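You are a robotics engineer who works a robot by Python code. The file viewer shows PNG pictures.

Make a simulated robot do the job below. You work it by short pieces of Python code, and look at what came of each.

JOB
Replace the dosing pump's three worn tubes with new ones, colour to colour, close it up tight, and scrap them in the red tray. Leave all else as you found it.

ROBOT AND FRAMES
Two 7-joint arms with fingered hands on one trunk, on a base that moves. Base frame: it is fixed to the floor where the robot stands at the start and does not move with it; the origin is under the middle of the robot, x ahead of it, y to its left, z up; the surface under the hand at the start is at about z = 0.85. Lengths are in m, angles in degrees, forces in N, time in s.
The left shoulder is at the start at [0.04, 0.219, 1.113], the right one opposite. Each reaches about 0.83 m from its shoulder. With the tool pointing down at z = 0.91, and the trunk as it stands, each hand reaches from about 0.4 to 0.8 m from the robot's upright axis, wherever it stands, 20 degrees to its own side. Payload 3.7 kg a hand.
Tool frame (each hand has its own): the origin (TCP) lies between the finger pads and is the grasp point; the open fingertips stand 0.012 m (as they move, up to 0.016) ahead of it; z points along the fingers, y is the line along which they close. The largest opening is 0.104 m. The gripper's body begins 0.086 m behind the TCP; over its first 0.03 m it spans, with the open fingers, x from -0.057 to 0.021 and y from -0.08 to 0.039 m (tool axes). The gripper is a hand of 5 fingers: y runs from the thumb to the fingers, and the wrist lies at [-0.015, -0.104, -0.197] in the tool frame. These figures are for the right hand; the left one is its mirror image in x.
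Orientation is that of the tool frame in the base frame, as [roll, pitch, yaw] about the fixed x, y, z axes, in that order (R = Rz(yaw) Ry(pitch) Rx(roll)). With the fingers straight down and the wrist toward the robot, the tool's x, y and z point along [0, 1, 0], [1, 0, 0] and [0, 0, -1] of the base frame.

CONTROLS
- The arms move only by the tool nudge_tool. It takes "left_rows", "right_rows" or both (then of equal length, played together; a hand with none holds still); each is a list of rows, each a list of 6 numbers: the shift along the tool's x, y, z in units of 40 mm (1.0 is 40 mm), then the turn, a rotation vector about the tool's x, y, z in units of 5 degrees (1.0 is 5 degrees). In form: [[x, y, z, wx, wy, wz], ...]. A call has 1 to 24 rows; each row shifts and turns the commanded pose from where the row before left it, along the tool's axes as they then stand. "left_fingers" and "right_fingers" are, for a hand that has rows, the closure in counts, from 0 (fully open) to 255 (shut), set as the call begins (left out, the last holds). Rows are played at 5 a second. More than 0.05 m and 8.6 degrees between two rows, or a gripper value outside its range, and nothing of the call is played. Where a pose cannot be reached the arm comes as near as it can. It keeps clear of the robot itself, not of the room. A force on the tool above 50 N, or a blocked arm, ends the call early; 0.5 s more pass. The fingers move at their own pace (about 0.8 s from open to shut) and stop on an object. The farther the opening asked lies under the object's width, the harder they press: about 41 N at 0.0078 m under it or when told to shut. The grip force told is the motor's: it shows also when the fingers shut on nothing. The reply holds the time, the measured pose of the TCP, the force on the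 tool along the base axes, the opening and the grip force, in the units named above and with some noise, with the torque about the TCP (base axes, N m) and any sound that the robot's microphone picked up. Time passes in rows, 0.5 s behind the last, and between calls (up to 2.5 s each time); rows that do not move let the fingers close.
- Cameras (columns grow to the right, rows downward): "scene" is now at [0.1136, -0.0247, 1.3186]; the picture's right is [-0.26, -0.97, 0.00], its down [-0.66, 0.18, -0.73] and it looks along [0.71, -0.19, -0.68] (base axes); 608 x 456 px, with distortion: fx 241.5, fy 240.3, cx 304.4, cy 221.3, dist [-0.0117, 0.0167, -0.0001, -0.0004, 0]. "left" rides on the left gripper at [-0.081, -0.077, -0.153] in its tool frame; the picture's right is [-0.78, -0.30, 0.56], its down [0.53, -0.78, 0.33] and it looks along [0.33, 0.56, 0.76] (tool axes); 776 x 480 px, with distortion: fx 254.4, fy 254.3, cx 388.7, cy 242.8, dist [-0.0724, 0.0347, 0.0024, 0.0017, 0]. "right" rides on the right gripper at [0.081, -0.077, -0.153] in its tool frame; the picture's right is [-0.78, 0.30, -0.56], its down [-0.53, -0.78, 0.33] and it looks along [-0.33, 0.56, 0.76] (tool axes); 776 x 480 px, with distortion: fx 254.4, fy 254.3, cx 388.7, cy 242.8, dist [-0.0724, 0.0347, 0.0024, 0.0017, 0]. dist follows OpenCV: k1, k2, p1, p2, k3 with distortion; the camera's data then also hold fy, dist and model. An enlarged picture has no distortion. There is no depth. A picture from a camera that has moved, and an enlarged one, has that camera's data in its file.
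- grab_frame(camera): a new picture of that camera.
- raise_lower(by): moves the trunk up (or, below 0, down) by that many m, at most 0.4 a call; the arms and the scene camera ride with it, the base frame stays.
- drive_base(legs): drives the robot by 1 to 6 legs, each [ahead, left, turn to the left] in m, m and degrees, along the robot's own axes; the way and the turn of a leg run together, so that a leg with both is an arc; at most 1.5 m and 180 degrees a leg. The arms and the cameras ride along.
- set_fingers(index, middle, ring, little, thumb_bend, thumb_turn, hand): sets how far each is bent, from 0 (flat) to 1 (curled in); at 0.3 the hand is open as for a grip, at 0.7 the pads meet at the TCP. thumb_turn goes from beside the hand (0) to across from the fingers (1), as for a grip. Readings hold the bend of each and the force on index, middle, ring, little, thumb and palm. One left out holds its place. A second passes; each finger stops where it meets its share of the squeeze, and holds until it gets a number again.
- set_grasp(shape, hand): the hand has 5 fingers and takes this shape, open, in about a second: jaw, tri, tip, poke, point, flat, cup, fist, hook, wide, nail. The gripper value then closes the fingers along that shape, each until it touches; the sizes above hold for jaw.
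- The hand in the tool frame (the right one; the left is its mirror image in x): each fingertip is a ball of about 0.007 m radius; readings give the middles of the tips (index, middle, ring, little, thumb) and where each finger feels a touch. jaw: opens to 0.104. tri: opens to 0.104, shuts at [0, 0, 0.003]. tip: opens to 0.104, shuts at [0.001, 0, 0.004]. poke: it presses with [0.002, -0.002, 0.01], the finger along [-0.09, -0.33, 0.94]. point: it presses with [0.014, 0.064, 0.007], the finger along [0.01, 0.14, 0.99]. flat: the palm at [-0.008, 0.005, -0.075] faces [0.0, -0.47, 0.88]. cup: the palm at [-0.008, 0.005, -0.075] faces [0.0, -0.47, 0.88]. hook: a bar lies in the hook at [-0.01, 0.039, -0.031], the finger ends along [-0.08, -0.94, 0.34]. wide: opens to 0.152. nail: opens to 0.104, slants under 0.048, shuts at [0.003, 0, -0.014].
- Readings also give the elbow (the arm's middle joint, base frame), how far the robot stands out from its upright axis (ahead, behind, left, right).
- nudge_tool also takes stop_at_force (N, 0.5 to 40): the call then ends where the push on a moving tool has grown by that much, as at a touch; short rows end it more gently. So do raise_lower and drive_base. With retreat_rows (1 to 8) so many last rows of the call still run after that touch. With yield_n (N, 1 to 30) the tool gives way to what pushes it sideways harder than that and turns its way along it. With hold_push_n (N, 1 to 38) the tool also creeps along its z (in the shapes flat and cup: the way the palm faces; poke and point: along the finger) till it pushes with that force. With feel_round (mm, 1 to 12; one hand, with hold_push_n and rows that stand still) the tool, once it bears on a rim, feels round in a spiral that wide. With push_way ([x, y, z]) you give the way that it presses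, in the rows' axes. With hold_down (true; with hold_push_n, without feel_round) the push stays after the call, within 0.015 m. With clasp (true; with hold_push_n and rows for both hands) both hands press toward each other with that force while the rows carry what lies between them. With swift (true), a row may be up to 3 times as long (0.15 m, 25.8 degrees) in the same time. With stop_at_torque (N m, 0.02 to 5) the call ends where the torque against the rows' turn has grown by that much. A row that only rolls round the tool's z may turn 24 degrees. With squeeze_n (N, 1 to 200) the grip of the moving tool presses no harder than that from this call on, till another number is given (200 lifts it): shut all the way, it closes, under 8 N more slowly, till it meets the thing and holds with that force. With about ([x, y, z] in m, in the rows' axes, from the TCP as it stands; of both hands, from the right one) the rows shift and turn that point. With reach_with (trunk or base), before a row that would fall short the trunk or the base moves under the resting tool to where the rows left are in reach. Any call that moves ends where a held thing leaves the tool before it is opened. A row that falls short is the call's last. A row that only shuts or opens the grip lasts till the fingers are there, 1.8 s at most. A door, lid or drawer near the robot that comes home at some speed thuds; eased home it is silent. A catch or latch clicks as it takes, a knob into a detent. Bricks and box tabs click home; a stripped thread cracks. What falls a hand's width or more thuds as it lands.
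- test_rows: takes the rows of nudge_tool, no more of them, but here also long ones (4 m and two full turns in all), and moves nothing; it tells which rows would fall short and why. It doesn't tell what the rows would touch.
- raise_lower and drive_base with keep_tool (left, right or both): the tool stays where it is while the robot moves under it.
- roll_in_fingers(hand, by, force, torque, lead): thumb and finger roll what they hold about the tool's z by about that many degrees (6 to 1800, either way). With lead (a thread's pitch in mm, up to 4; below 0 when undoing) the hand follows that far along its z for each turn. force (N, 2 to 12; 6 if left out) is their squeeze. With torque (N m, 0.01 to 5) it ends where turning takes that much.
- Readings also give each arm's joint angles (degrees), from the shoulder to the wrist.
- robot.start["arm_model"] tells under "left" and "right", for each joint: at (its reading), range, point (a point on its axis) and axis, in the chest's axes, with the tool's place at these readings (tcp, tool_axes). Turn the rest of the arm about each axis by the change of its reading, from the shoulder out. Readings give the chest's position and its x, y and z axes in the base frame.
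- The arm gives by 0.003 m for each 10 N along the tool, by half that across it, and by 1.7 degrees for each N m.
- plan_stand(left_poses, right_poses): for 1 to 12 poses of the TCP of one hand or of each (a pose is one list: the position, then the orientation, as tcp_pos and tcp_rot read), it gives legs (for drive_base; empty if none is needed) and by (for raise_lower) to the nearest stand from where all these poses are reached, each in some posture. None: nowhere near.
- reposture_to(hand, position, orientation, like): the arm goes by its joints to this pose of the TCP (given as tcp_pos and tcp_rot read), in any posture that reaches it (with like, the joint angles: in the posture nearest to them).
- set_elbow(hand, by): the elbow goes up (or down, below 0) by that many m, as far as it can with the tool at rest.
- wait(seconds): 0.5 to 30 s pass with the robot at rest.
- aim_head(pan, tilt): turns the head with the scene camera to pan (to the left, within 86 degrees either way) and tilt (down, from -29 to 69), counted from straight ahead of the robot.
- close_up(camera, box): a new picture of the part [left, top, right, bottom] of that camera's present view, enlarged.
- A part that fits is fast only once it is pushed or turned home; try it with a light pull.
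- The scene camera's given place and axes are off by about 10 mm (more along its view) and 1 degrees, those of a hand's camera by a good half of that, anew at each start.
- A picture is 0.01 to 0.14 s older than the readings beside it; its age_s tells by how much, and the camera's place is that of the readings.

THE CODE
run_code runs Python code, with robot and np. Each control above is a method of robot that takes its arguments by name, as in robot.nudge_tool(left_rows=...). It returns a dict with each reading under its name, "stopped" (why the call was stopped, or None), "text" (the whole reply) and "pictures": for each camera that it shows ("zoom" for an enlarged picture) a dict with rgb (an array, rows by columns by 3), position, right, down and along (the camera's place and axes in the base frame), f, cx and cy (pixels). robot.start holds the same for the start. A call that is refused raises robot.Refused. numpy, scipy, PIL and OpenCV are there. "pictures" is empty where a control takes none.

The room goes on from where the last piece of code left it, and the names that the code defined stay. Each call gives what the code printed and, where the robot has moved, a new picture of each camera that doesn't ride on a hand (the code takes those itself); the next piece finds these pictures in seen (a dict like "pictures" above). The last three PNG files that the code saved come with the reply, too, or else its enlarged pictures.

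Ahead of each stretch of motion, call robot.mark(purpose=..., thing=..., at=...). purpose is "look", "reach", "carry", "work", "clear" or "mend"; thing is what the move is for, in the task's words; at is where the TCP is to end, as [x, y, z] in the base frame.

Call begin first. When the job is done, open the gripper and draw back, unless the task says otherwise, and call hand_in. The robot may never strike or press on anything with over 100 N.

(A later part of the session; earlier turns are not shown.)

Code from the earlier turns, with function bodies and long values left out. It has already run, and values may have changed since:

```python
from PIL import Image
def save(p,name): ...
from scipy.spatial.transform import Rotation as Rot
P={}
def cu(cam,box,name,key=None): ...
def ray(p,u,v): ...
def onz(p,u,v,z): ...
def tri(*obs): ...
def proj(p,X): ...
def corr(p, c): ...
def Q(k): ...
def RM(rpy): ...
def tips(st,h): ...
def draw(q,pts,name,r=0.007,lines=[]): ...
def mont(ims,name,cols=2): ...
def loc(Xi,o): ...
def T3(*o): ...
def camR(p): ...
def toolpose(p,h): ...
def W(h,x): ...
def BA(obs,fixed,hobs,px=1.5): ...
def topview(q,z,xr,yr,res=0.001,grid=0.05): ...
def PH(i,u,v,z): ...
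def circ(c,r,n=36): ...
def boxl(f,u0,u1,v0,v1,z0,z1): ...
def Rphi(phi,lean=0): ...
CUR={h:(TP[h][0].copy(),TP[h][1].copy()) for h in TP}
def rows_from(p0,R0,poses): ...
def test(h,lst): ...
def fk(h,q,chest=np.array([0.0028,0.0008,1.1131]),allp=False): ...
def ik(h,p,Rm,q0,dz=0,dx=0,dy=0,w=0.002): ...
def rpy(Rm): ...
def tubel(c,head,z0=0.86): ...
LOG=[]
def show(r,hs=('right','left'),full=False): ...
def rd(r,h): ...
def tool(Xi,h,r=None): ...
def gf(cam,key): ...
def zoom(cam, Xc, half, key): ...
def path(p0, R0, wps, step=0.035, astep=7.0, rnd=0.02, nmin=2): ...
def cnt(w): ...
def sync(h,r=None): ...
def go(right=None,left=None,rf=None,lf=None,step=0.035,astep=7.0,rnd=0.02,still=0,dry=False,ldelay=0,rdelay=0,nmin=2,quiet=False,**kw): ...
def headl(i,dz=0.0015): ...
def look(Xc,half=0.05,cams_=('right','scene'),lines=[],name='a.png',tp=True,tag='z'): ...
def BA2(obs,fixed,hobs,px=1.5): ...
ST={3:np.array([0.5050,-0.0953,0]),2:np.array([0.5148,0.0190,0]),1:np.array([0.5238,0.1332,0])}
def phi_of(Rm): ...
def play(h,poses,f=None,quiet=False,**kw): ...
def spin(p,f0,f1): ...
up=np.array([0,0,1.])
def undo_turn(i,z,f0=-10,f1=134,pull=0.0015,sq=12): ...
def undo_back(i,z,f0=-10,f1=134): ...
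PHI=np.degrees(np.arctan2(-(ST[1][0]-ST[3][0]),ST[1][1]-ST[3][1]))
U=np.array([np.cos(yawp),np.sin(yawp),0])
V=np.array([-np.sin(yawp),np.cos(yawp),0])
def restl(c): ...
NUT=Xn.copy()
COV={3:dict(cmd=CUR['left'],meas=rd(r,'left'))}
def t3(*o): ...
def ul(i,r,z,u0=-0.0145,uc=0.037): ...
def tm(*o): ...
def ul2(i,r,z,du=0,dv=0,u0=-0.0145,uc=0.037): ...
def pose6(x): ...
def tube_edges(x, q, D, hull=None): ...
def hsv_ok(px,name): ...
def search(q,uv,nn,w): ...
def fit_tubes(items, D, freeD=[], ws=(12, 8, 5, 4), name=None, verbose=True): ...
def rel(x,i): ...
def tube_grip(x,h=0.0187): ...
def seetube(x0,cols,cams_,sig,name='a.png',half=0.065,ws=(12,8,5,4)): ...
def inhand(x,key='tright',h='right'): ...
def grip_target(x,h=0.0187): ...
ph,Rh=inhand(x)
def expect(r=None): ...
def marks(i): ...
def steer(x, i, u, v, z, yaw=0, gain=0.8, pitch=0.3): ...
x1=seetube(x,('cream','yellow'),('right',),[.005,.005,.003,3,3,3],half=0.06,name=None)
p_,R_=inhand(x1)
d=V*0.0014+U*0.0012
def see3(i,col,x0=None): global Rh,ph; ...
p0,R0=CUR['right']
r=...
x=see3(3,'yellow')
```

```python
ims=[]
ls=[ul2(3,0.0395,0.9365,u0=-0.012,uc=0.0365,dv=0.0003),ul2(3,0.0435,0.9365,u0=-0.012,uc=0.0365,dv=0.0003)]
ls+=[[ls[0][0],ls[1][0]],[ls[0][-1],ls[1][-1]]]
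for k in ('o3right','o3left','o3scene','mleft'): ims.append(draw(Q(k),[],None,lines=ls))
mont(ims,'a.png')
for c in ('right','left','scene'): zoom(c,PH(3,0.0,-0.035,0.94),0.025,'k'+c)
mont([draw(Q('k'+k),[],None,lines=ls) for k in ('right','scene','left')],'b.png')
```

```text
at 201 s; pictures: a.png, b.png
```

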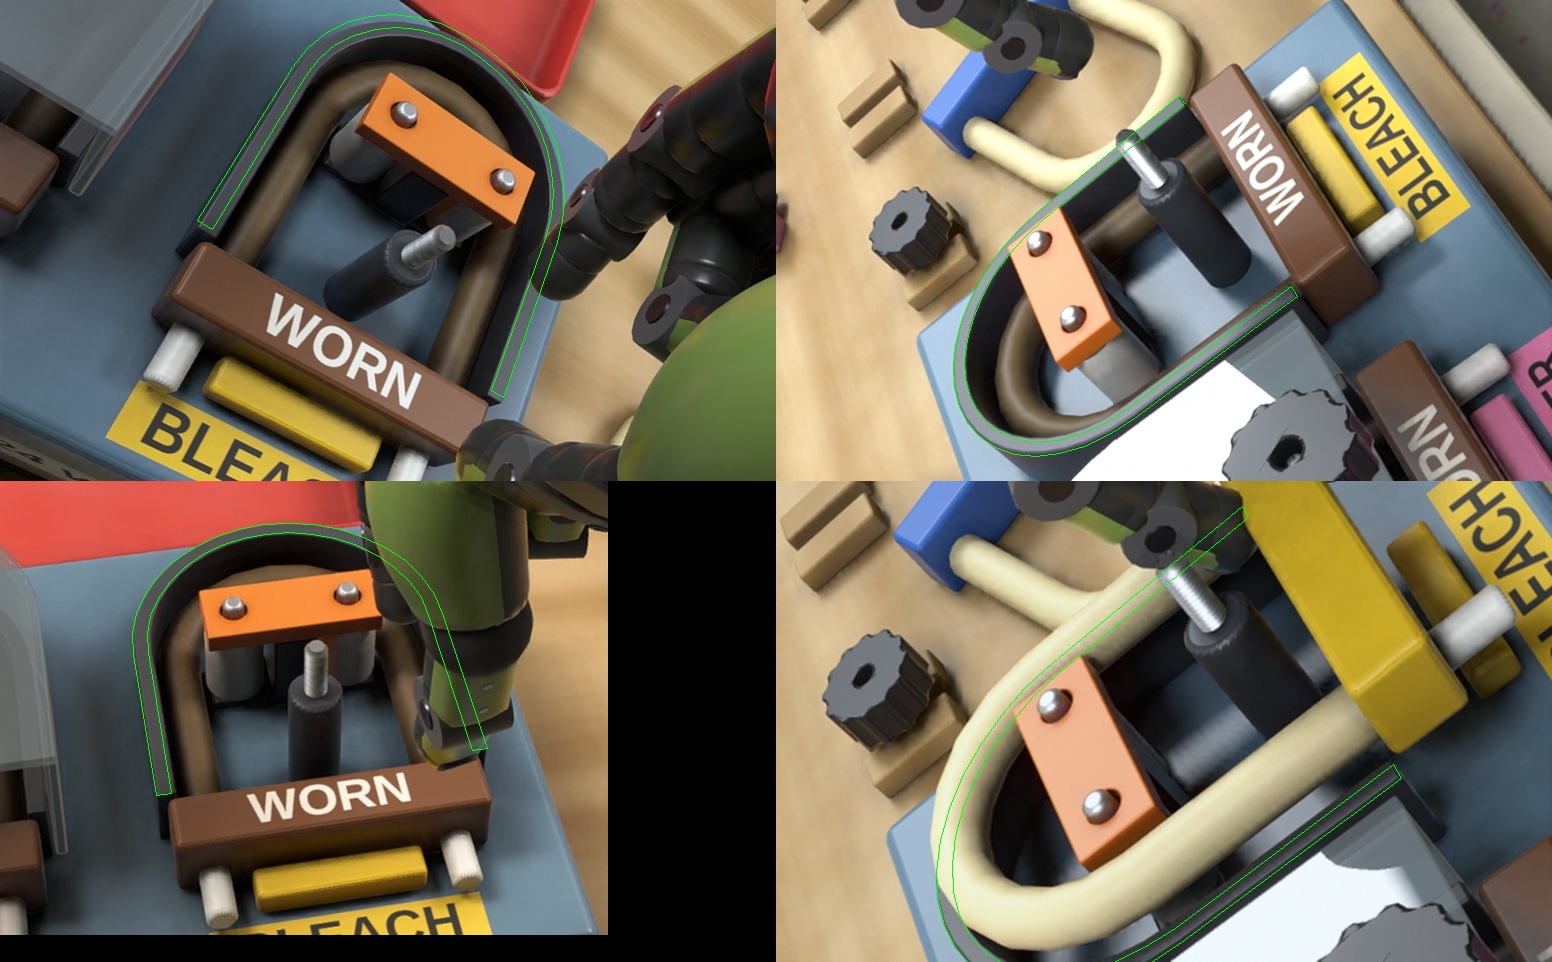

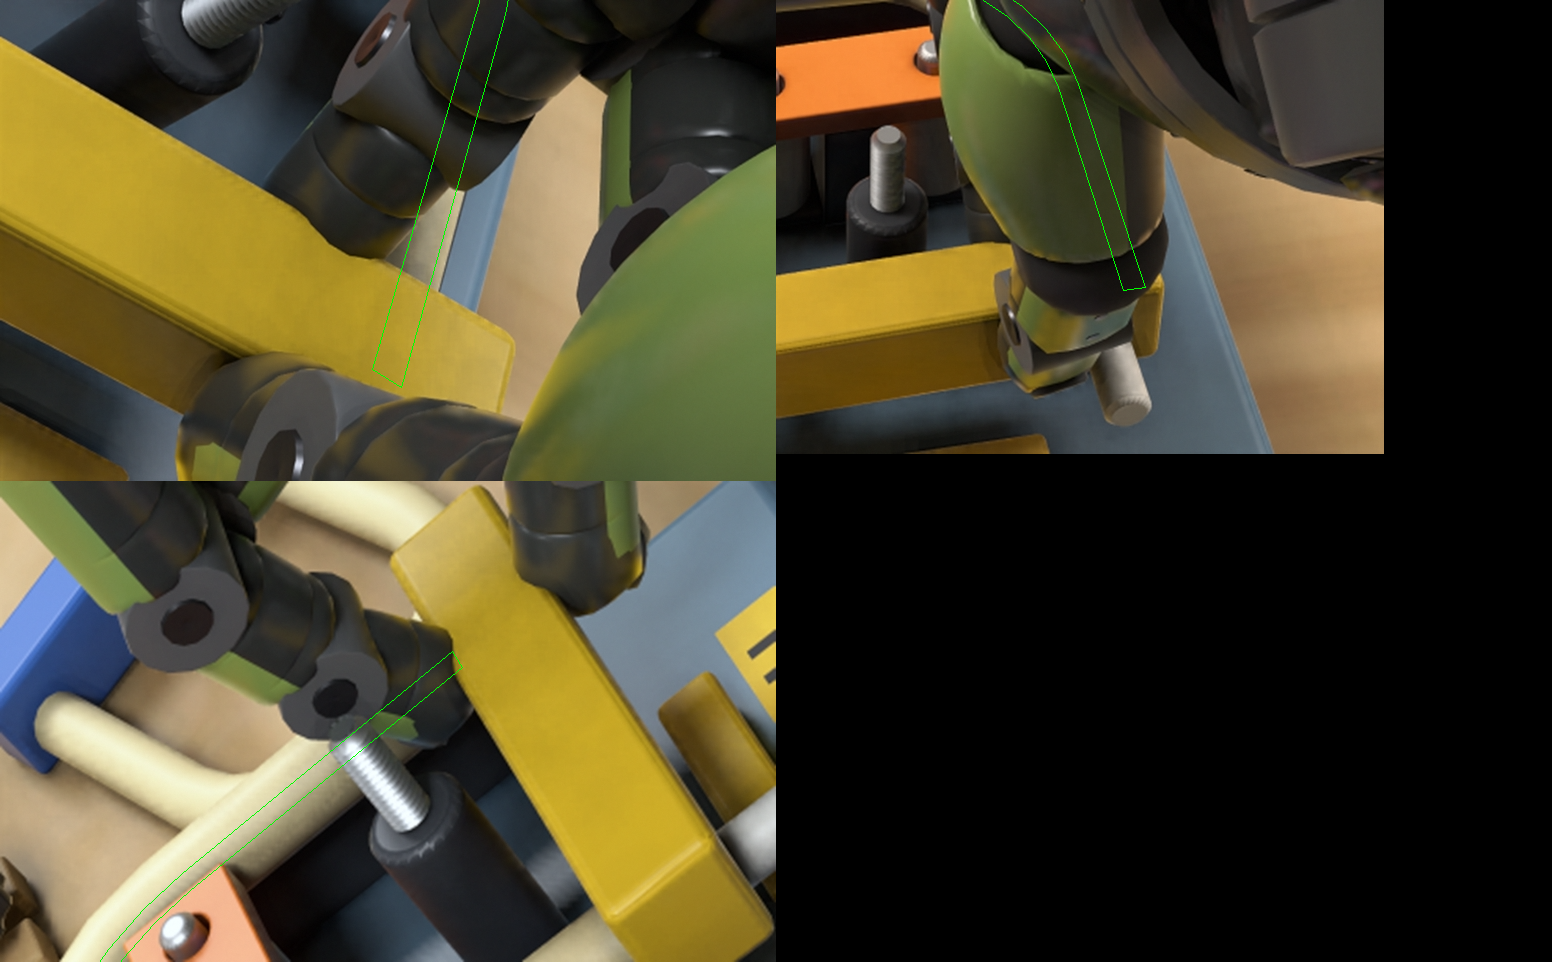

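```python
p0,R0=CUR['right'];d=-U*0.0013+V*0.0007
R1=Rot.from_euler('z',-0.7,degrees=True).as_matrix()@R0
R1=Rot.from_rotvec(U*np.radians(0.8)).as_matrix()@R1
r=play('right',[(p0+d-up*0.0005,R1)]+[(p0+d-up*z,R1) for z in np.arange(0.002,0.0261,0.003)],stop_at_force=3.5)
x=see3(3,'yellow')
```

```text
t 202.7 stopped: stopped in row 8 (right hand): the force on the tool changed by as much as was asked; the commanded pose now lies on the row's line, as far along as the tool got
  right [0.4806, -0.1116, 0.9443] [178.9, -1.4, 84.0] F [0.3, -0.1, -0.4] M [-0.03, 0.0, -0.01] open 0.0096 grip 22.4 [21.6, 0.1, 0.0, 0.0, 21.5, 0.1]
  > right joints allow a turn about the tool's z of: [80.0, -250.0]
  > stopped in row 8 (right hand): the force on the tool changed by as much as was asked; the commanded pose now lies on the row's line, as far along as the tool got
median px 0.12 68
median px 0.95 212
right only [-21.9   0.3 925.5  -0.1   1.    0. ] readings [-22.5   1.  925.9  -0.2   1.   -0.2] all [-21.5   0.3 924.8  -0.7   0.8   0.2] inhand [ 0.0188 -0.0003  0.0188] [-1.5  2.1  1.1]
at 203 s; pictures: scene, a.png
```

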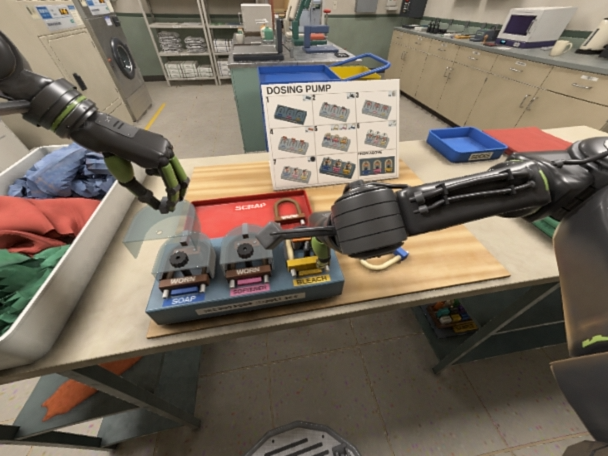

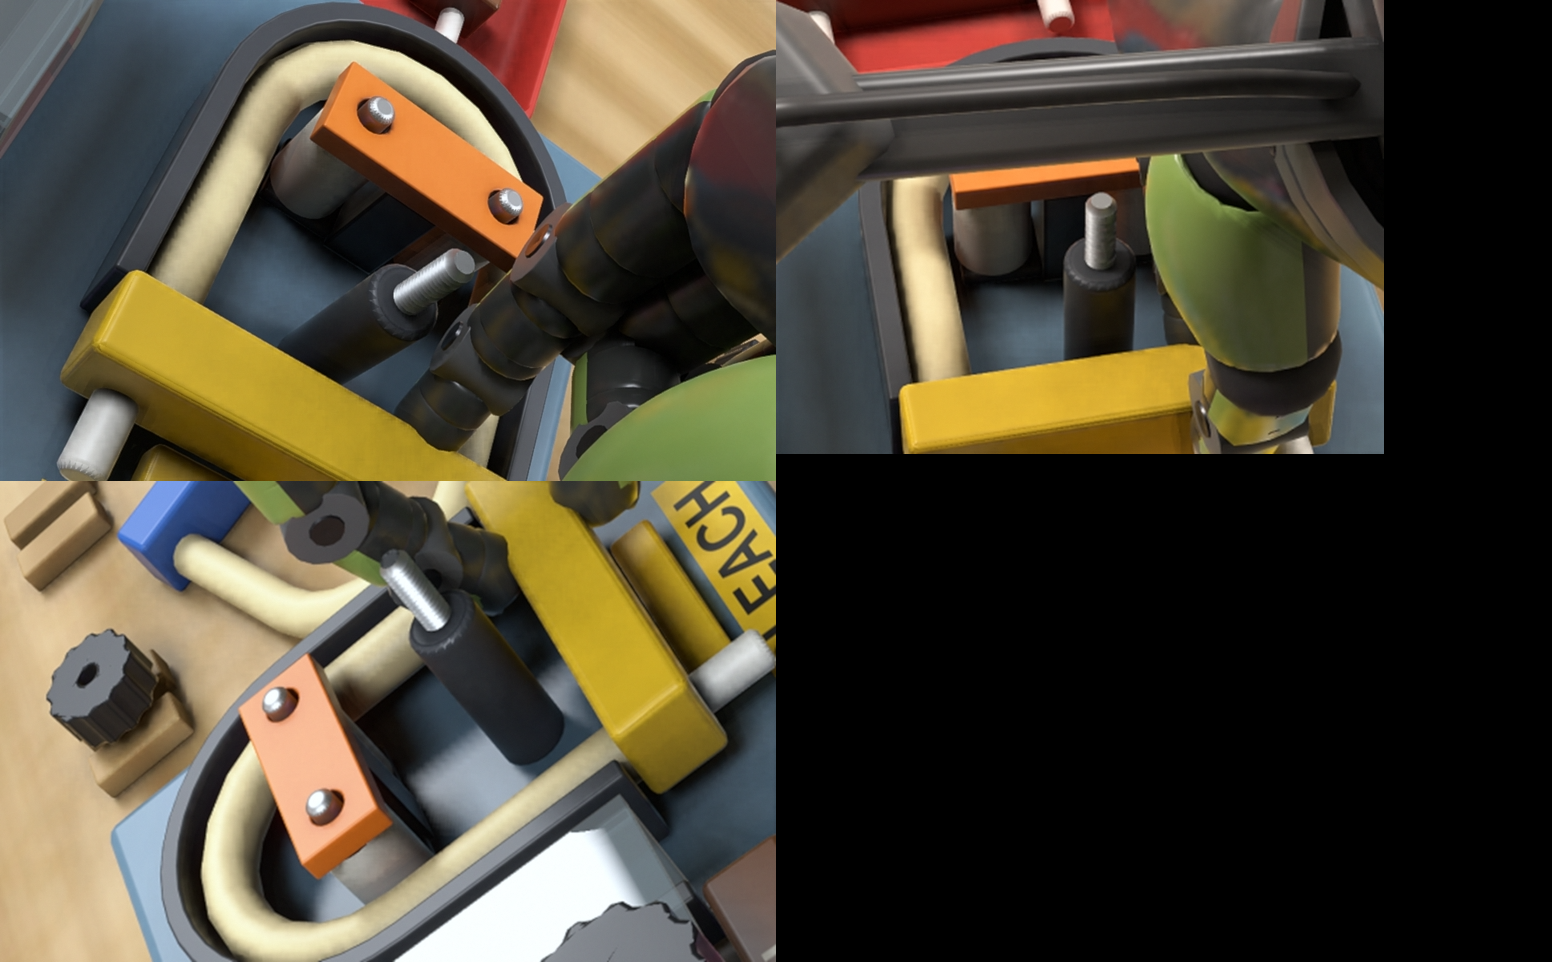

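```python
for c in ('right','left','scene'): zoom(c,PH(3,-0.028,0.015,0.925),0.025,'k'+c)
f=lambda u,v,z:PH(3,u,v,z)
ls=boxl(f,-0.040,-0.031,-.022,.022,0.917,0.925)
mont([draw(Q('k'+k),[],None,lines=ls) for k in ('right','scene','left')],'a.png')
mont([Image.fromarray(P['k'+k]['rgb']) for k in ('right','scene','left')],'b.png')
```

```text
at 203 s; pictures: a.png, b.png
```

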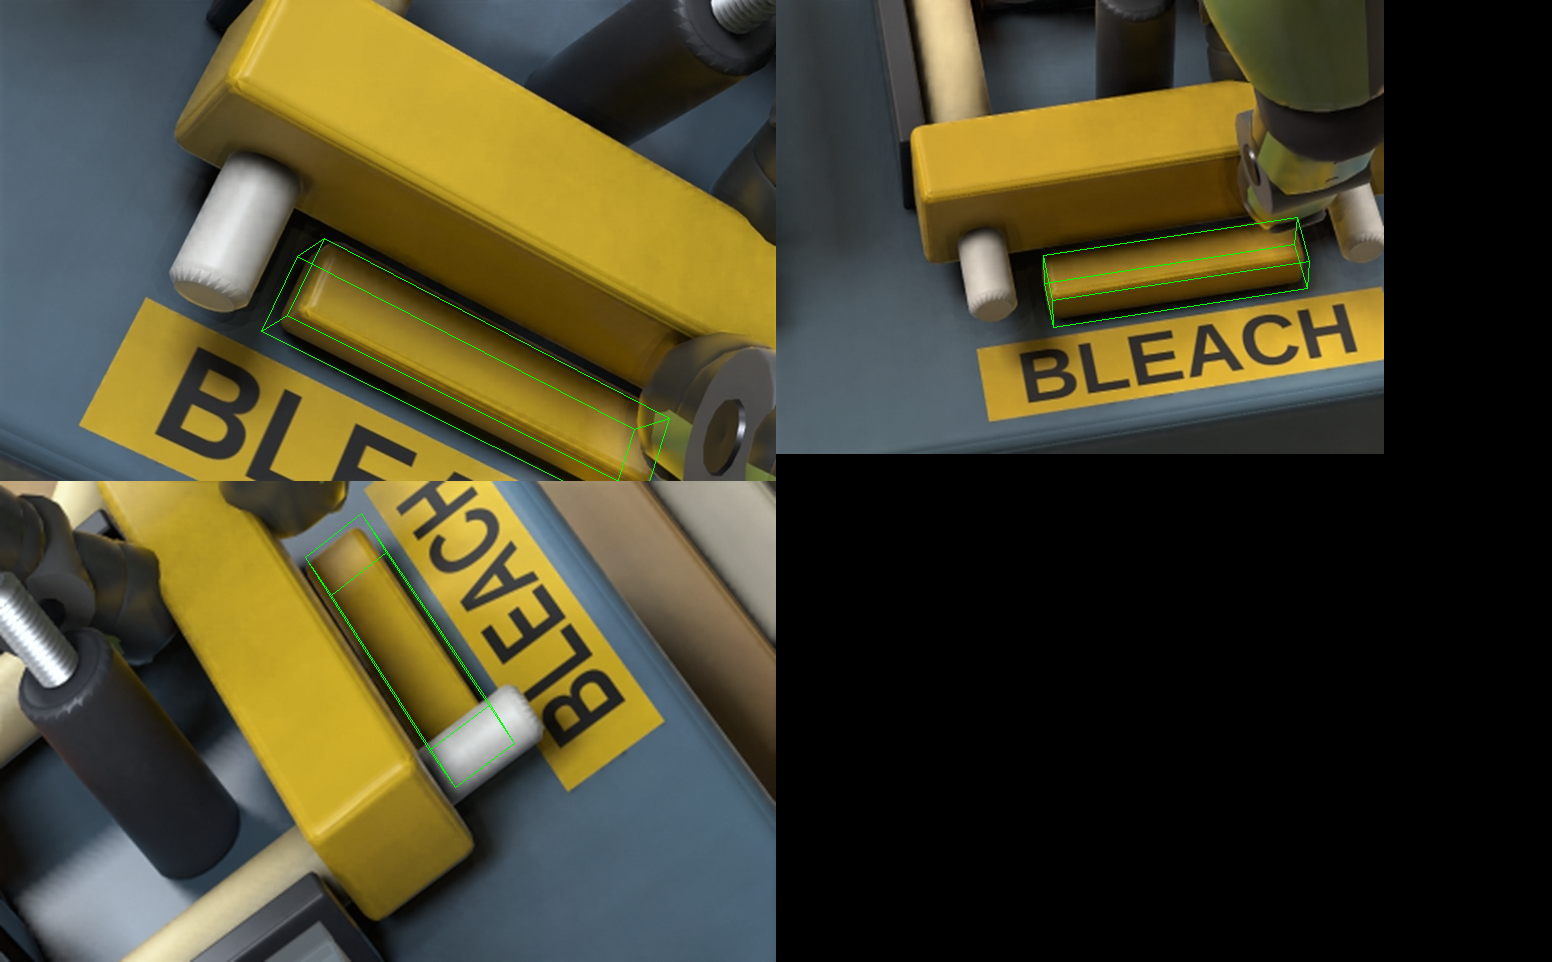

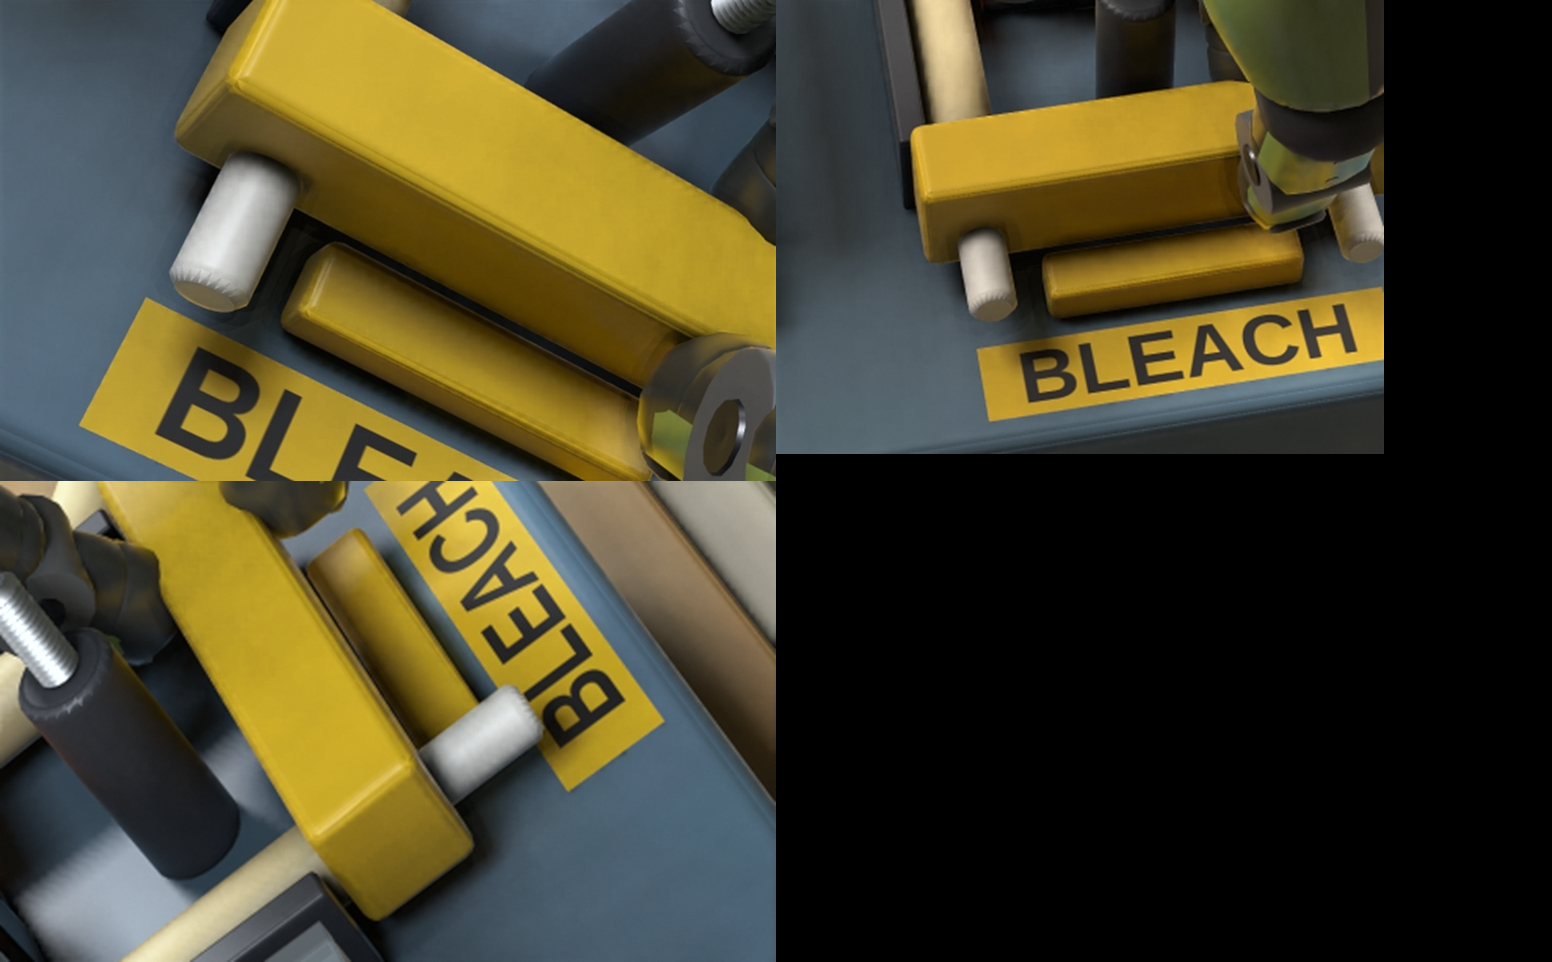

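```python
p0,R0=CUR['right'];d=U*0.001
r=play('right',[(p0+d,R0)]+[(p0+d-up*z,R0) for z in np.arange(0.002,0.0141,0.002)],stop_at_force=3.5)
x=see3(3,'yellow')
```

```text
t 204.8 stopped: stopped in row 8 (right hand): the force on the tool changed by as much as was asked; the commanded pose now lies on the row's line, as far along as the tool got
  right [0.4813, -0.1119, 0.9374] [178.8, -1.5, 84.1] F [0.2, -0.4, 0.1] M [0.01, 0.03, 0.01] open 0.0095 grip 21.9 [21.7, 0.1, 0.0, 0.0, 21.7, 0.0]
  > right joints allow a turn about the tool's z of: [80.0, -260.0]
  > stopped in row 8 (right hand): the force on the tool changed by as much as was asked; the commanded pose now lies on the row's line, as far along as the tool got
median px 0.08 53
median px 1.01 180
right only [-20.7   1.3 919.2   0.    0.5  -0.7] readings [-21.5   1.1 919.3   0.2   0.4  -0.9] all [-20.7   1.4 918.4  -0.1   0.2  -0.3] inhand [ 0.0191 -0.      0.0186] [-1.3  1.6  0.3]
at 205 s; pictures: scene, a.png
```

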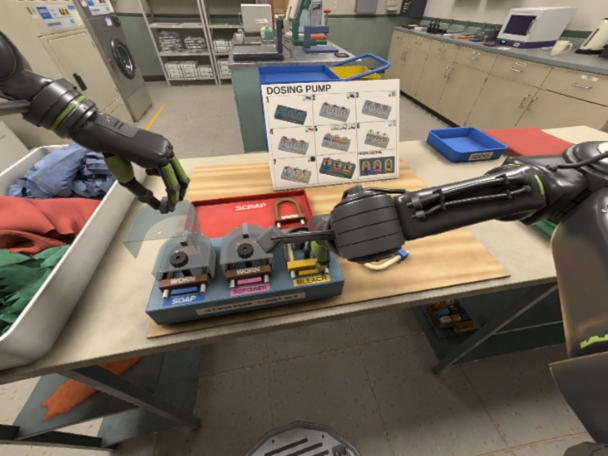

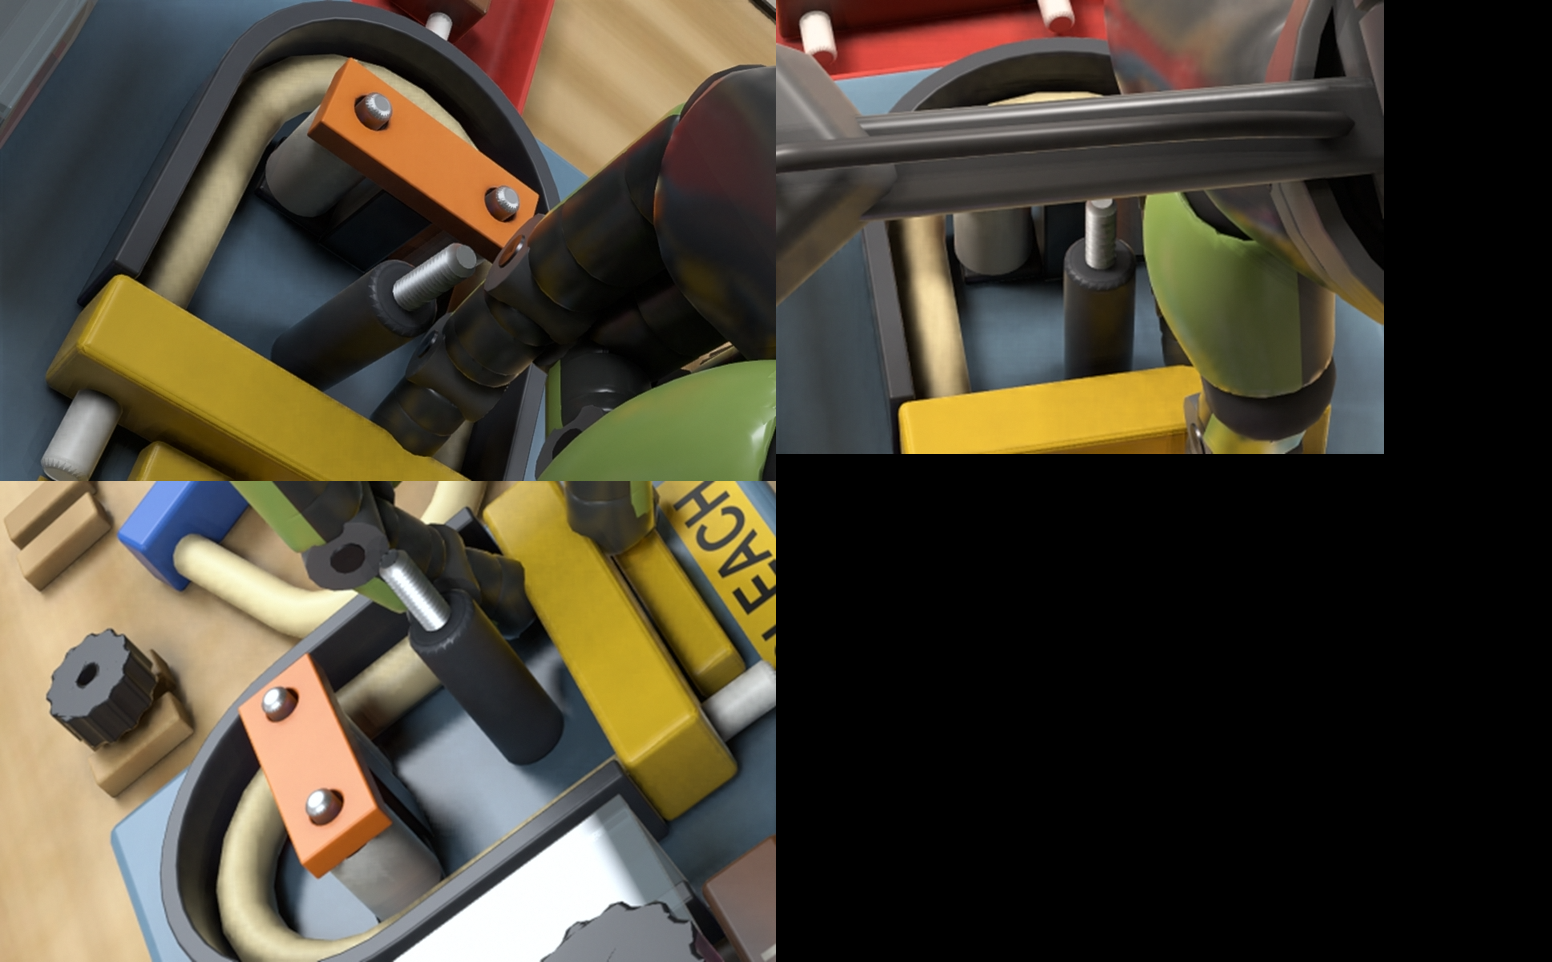

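```python
p0,R0=CUR['right']
r=play('right',[(p0-up*0.0015,R0),(p0-up*0.0025,R0)]);
robot.mark(purpose='clear',thing='new yellow tube',at=[float(a) for a in p0+up*0.07])
r=play('right',[(p0,R0),(p0,R0),(p0+up*0.008,R0),(p0+up*0.025-V*0.003,R0),(p0+up*0.05-V*0.012,R0),(p0+up*0.065-V*0.03,R0)],cnt(0.025))
def seated(i,col):
    x=seetube(list(PH(i,-0.021,0.0005,0.917))+[0,0,PHI],('cream',col),('right','scene','left'),[.005,.005,.003,2,2,2],half=0.06,ws=(8,5,4));print('seated',rel(x,i));return x
x=seated(3,'yellow')
```

```text
t 205.2 stopped: None
  right [0.4812, -0.1119, 0.9373] [178.7, -1.4, 84.2] F [0.8, -0.2, 3.9] M [0.03, 0.04, -0.02] open 0.0096 grip 22.3 [21.8, 0.0, 0.0, 0.0, 24.6, 0.0]
  > right joints allow a turn about the tool's z of: [80.0, -260.0]
t 207.0 stopped: None
  right [0.4807, -0.1427, 0.9996] [178.8, -1.5, 84.1] F [0.3, -0.1, 0.0] M [0.03, 0.01, 0.0] open 0.0248 grip 0.0 [0.0, 0.1, 0.1, 0.0, 0.0, 0.1]
  > right joints allow a turn about the tool's z of: [120.0, -250.0]
median px 0.89 214
seated [-20.3   1.9 918.    0.    0.1  -0.5]
at 207 s; pictures: scene, a.png
```

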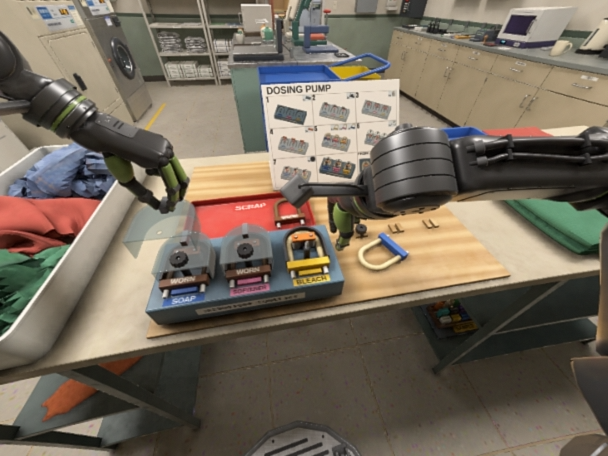

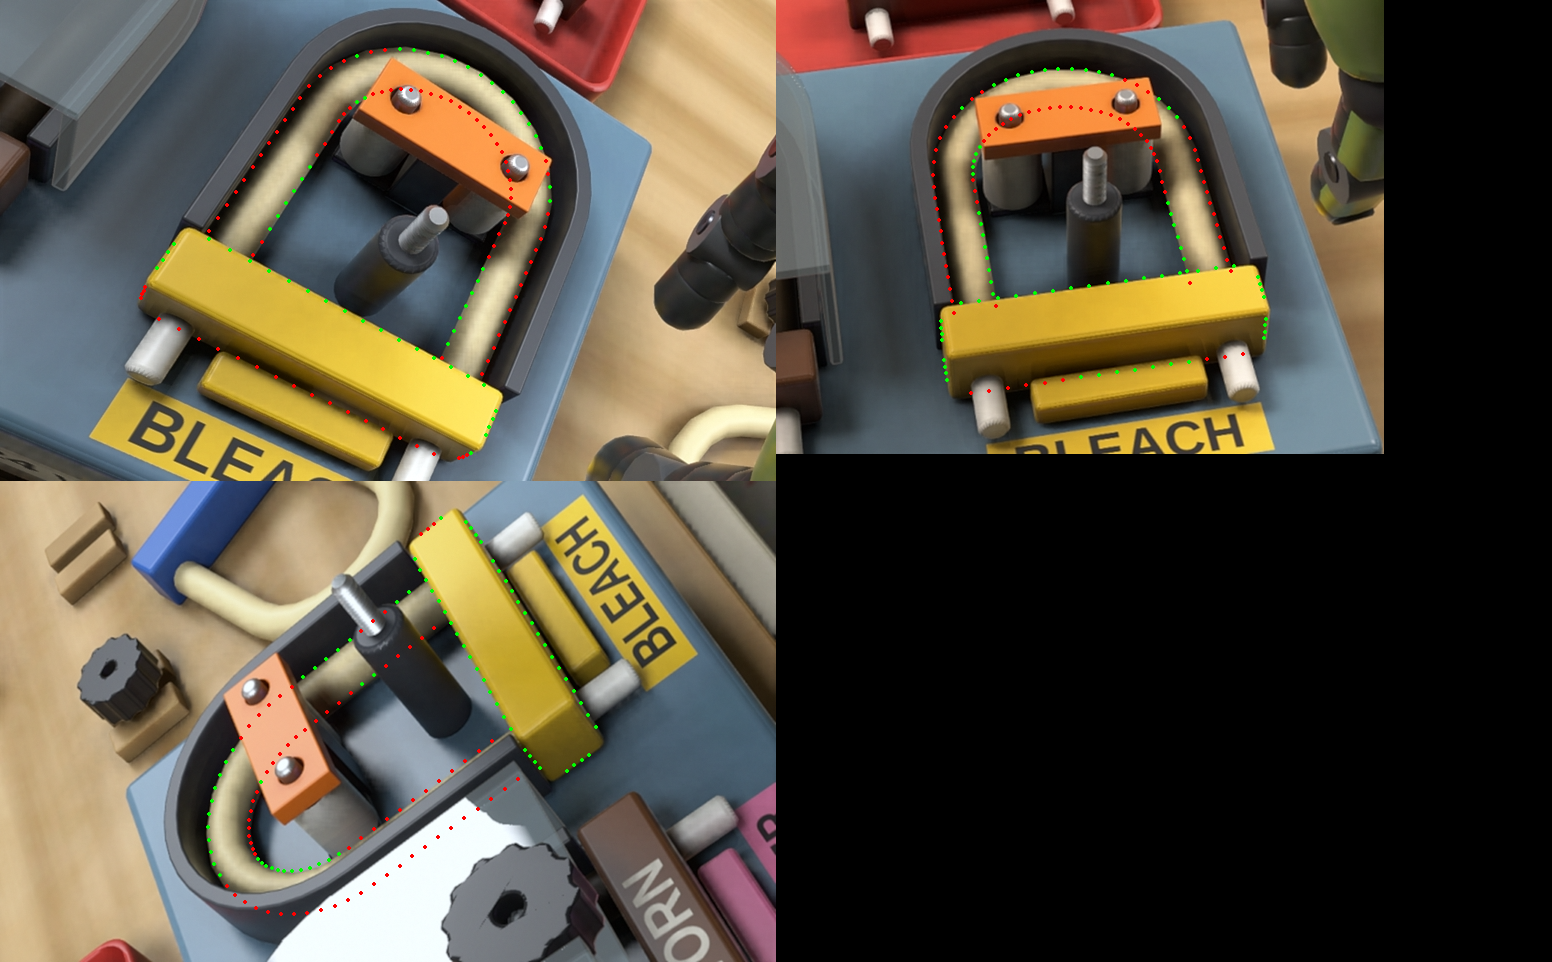

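```python
sync('right')
pu,Ru=COV[3]['up']
robot.mark(purpose='carry',thing='cover of the bleach head',at=[float(a) for a in COV[3]['cmd'][0]])
wl=[(pu+up*0.055,Ru),(pu+up*0.003,Ru)]
wr=[(np.array([0.55,-0.235,1.0]),Rphi(50)),(np.r_[NUT[:2],0.925],Rphi(85))]
go(right=wr,left=wl,dry=True,ldelay=4,rnd=0.015)
r=go(right=wr,left=wl,ldelay=4,rf=cnt(0.042),rnd=0.015);print(COV[3]['upmeas'][0])
for c in ('left','scene','right'): zoom(c,PH(3,0.0,0,0.976),0.03,'k'+c)
mont([draw(Q('k'+k),[PH(3,0,0,0.9705)],None,r=0.0025) for k in ('left','scene','right')],'a.png')
```

```text
15 rows: ['every row is in reach']
t 211.2 stopped: None
  right [0.591, -0.2589, 0.9258] [179.6, -0.1, 174.9] F [-0.4, -0.1, 0.4] M [0.02, 0.01, 0.0] open 0.0395 grip 0.1 [0.0, 0.0, 0.1, 0.0, 0.0, 0.0]
  left [0.5606, -0.0995, 0.9992] [179.8, 0.0, -4.4] F [0.3, -0.3, -1.5] M [-0.01, -0.02, 0.0] open 0.0076 grip 15.4 [7.0, 6.1, 0.1, 0.1, 13.0, 0.0]
  > left joints allow a turn about the tool's z of: [50.0, -150.0]
  > right joints allow a turn about the tool's z of: [160.0, -110.0]
   err right [-0.3  2.7  0.8] [ 0.4  0.1 -0.1]
   err left [0.3 0.4 0.2] [-0.2  0.   0.3]
[ 0.5595 -0.0996  0.9965]
at 211 s; pictures: scene, a.png
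```

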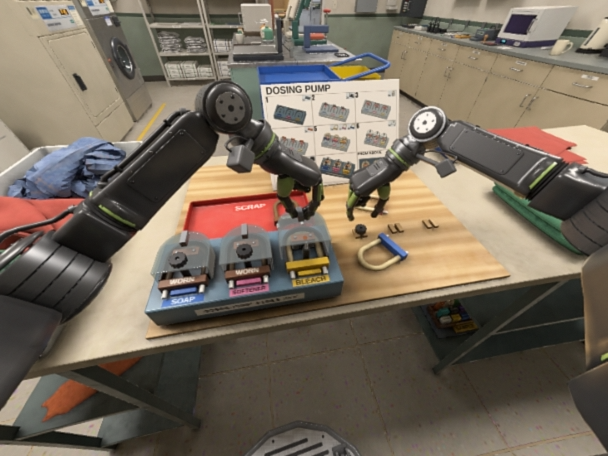

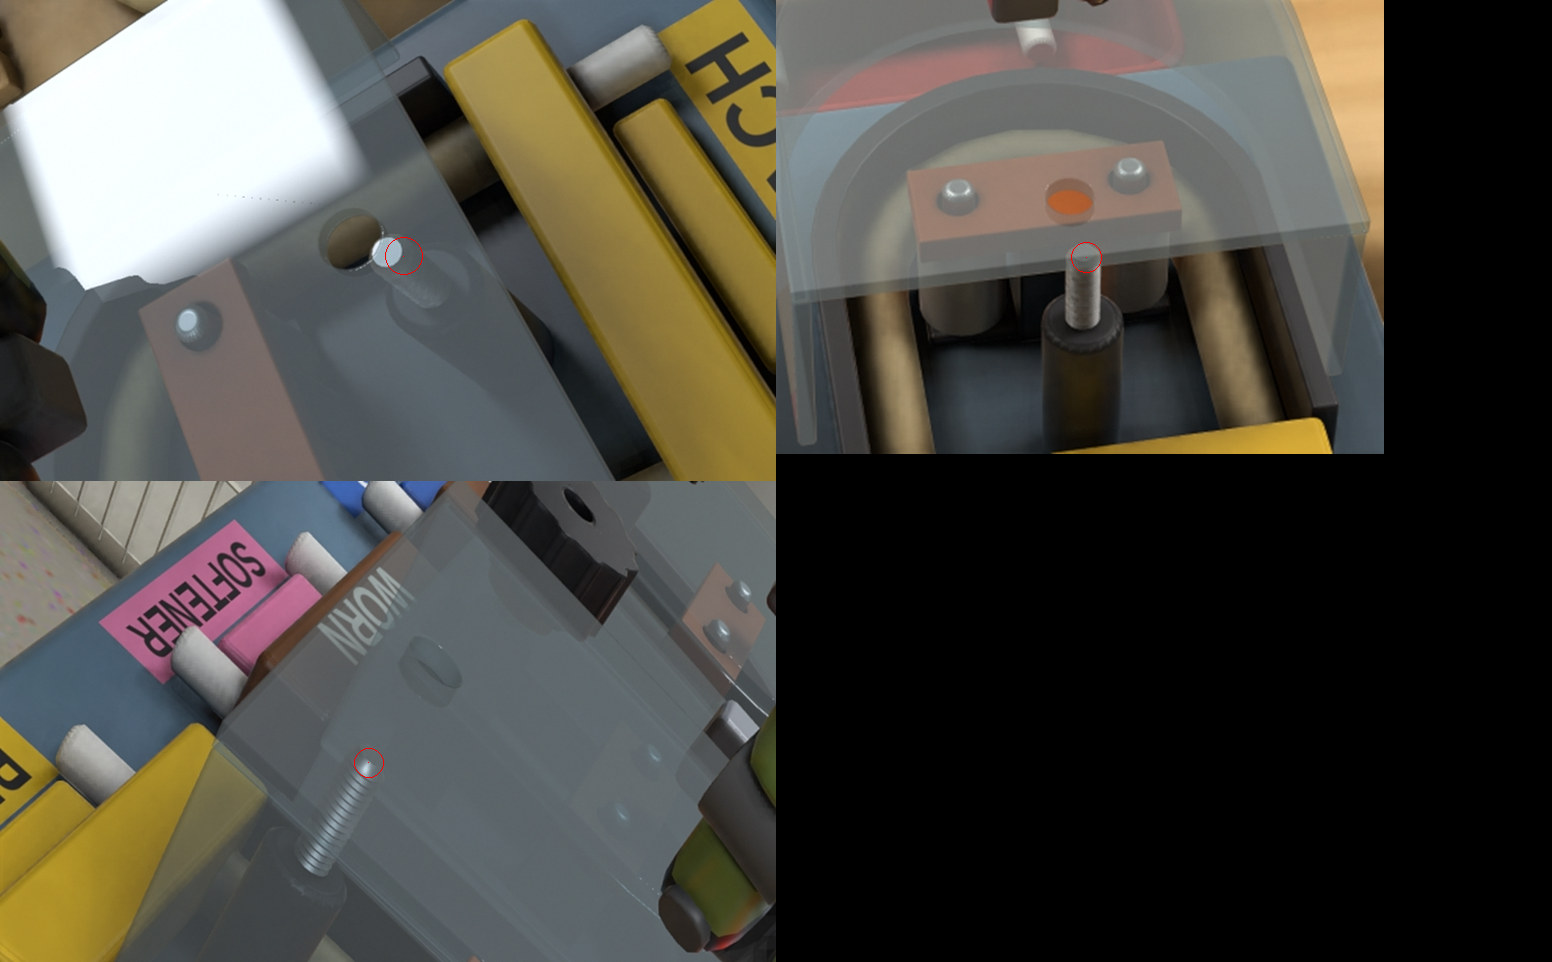

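```python
def reltri(ref,Xref,pts):
    # shift each camera so that the reference point is met exactly, then triangulate
    o=[]
    for k in ref:
        q=Q(k);c,d=ray(q,*ref[k]);e=(Xref-c)-d*((Xref-c)@d);q['position']=q['position']+e
        if k in pts: o.append((q,*pts[k]))
    return tri(*o)
Sx=PH(3,0,0,0.9705)
ref={'kleft':(387,251),'kscene':(307,253),'kright':(368,280)}
Xh,e=reltri(ref,Sx,{'kleft':(354,241),'kscene':(294,202),'kright':(430,190)});print(loc(Xh,ST[3])*1000,e)
a=onz(Q('kscene'),17,293,Xh[2]+0.0015);b=onz(Q('kscene'),592,222,Xh[2]+0.0015);print(loc(a,ST[3])*1000,loc(b,ST[3])*1000)
zoom('left',PH(3,0.02,0,0.985),0.05,'cov3b');zoom('scene',PH(3,0.02,0,0.965),0.06,'cov3s')
mont([Image.fromarray(P[k]['rgb']) for k in ('cov3','cov3b','cov3up_s','cov3s')],'a.png')
```

```text
[  0.6803   2.3925 983.0107] [0.1, 0.3, 0.2]
[-11.1437  49.4083 984.5107] [-12.7064 -43.7906 984.5107]
at 211 s; pictures: a.png
```

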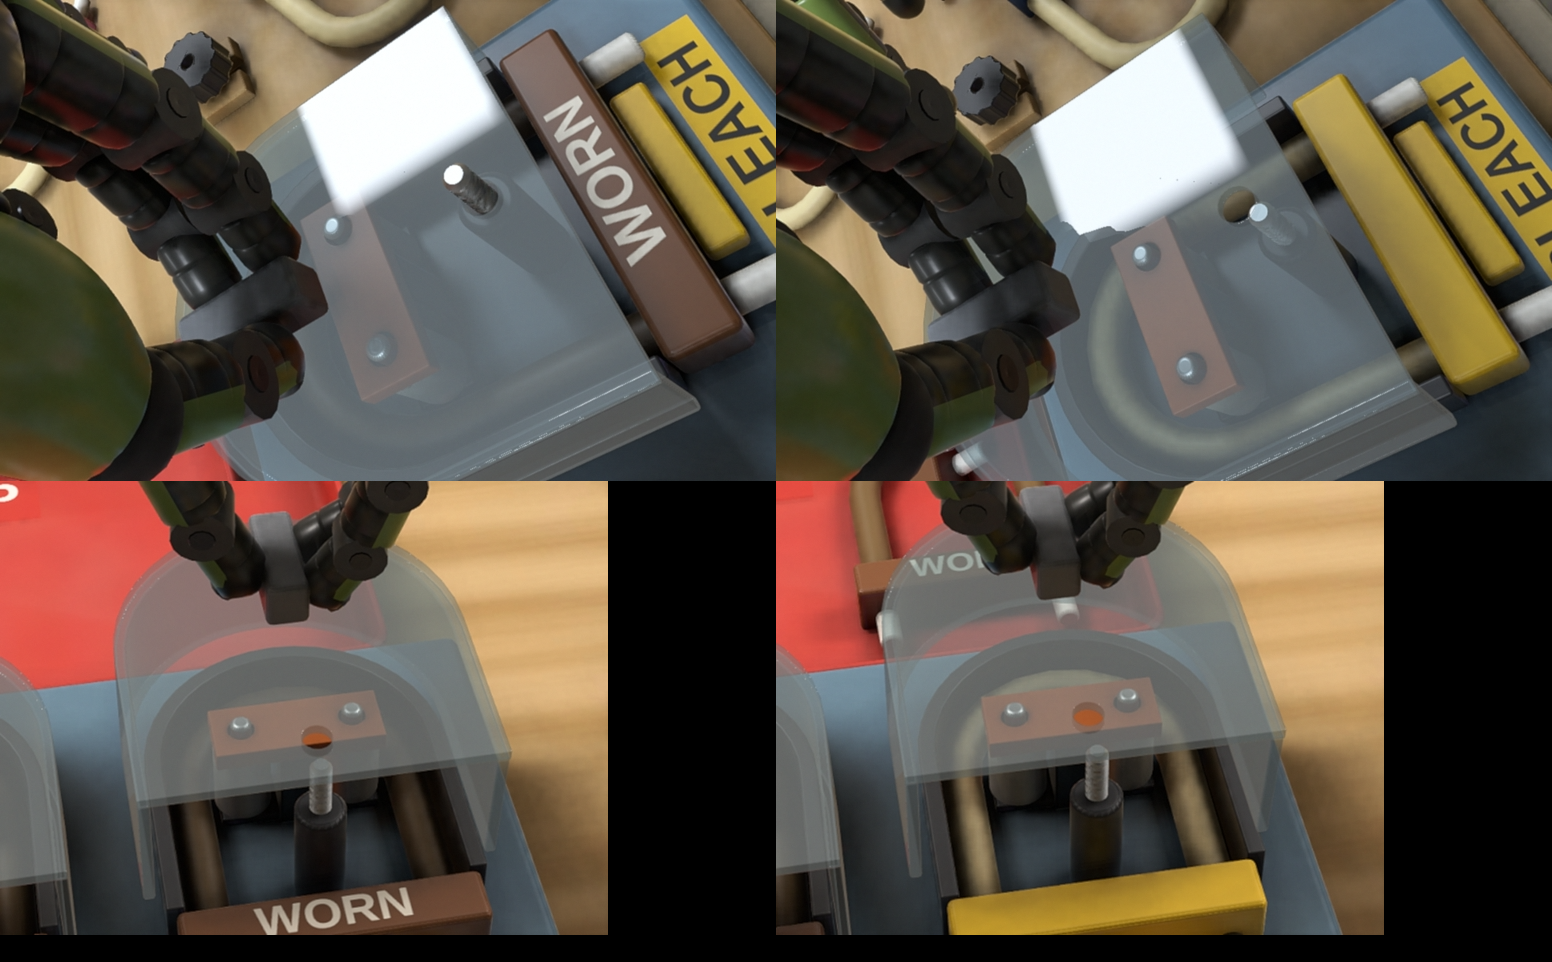

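```python
def cover_steer(Xh,i,dyaw,dz):
    pc,Rc=CUR['left'];dR=Rot.from_euler('z',dyaw,degrees=True).as_matrix();pm=rd(LOG[-1],'left')[0]
    t=np.r_[ST[i][:2],Xh[2]+dz]
    return pc+(t+dR@(pm-Xh)-pm),dR@Rc
pt,Rt=cover_steer(Xh,3,0.9,-0.008);p0=CUR['left'][0]
r=play('left',[(np.r_[p0[:2]+(pt-p0)[:2]*min(1,2*t),p0[2]+(pt-p0)[2]*t],Rt) for t in (0.25,0.5,0.75,1.0)],stop_at_force=3)
def kz(i,z=0.972,half=0.02,cs=('left','scene','right')):
    for c in cs: zoom(c,PH(i,0.0,0,z),half,'k'+c)
    mont([Image.fromarray(P['k'+k]['rgb']) for k in cs],'a.png')
kz(3)
```

```text
t 212.3 stopped: None
  left [0.5602, -0.099, 0.9901] [180.0, 0.1, -3.7] F [0.6, -0.3, 0.0] M [-0.02, 0.0, 0.04] open 0.0076 grip 15.4 [7.2, 6.0, 0.0, 0.0, 13.0, 0.1]
  > left joints allow a turn about the tool's z of: [50.0, -150.0]
at 212 s; pictures: scene, a.png
```

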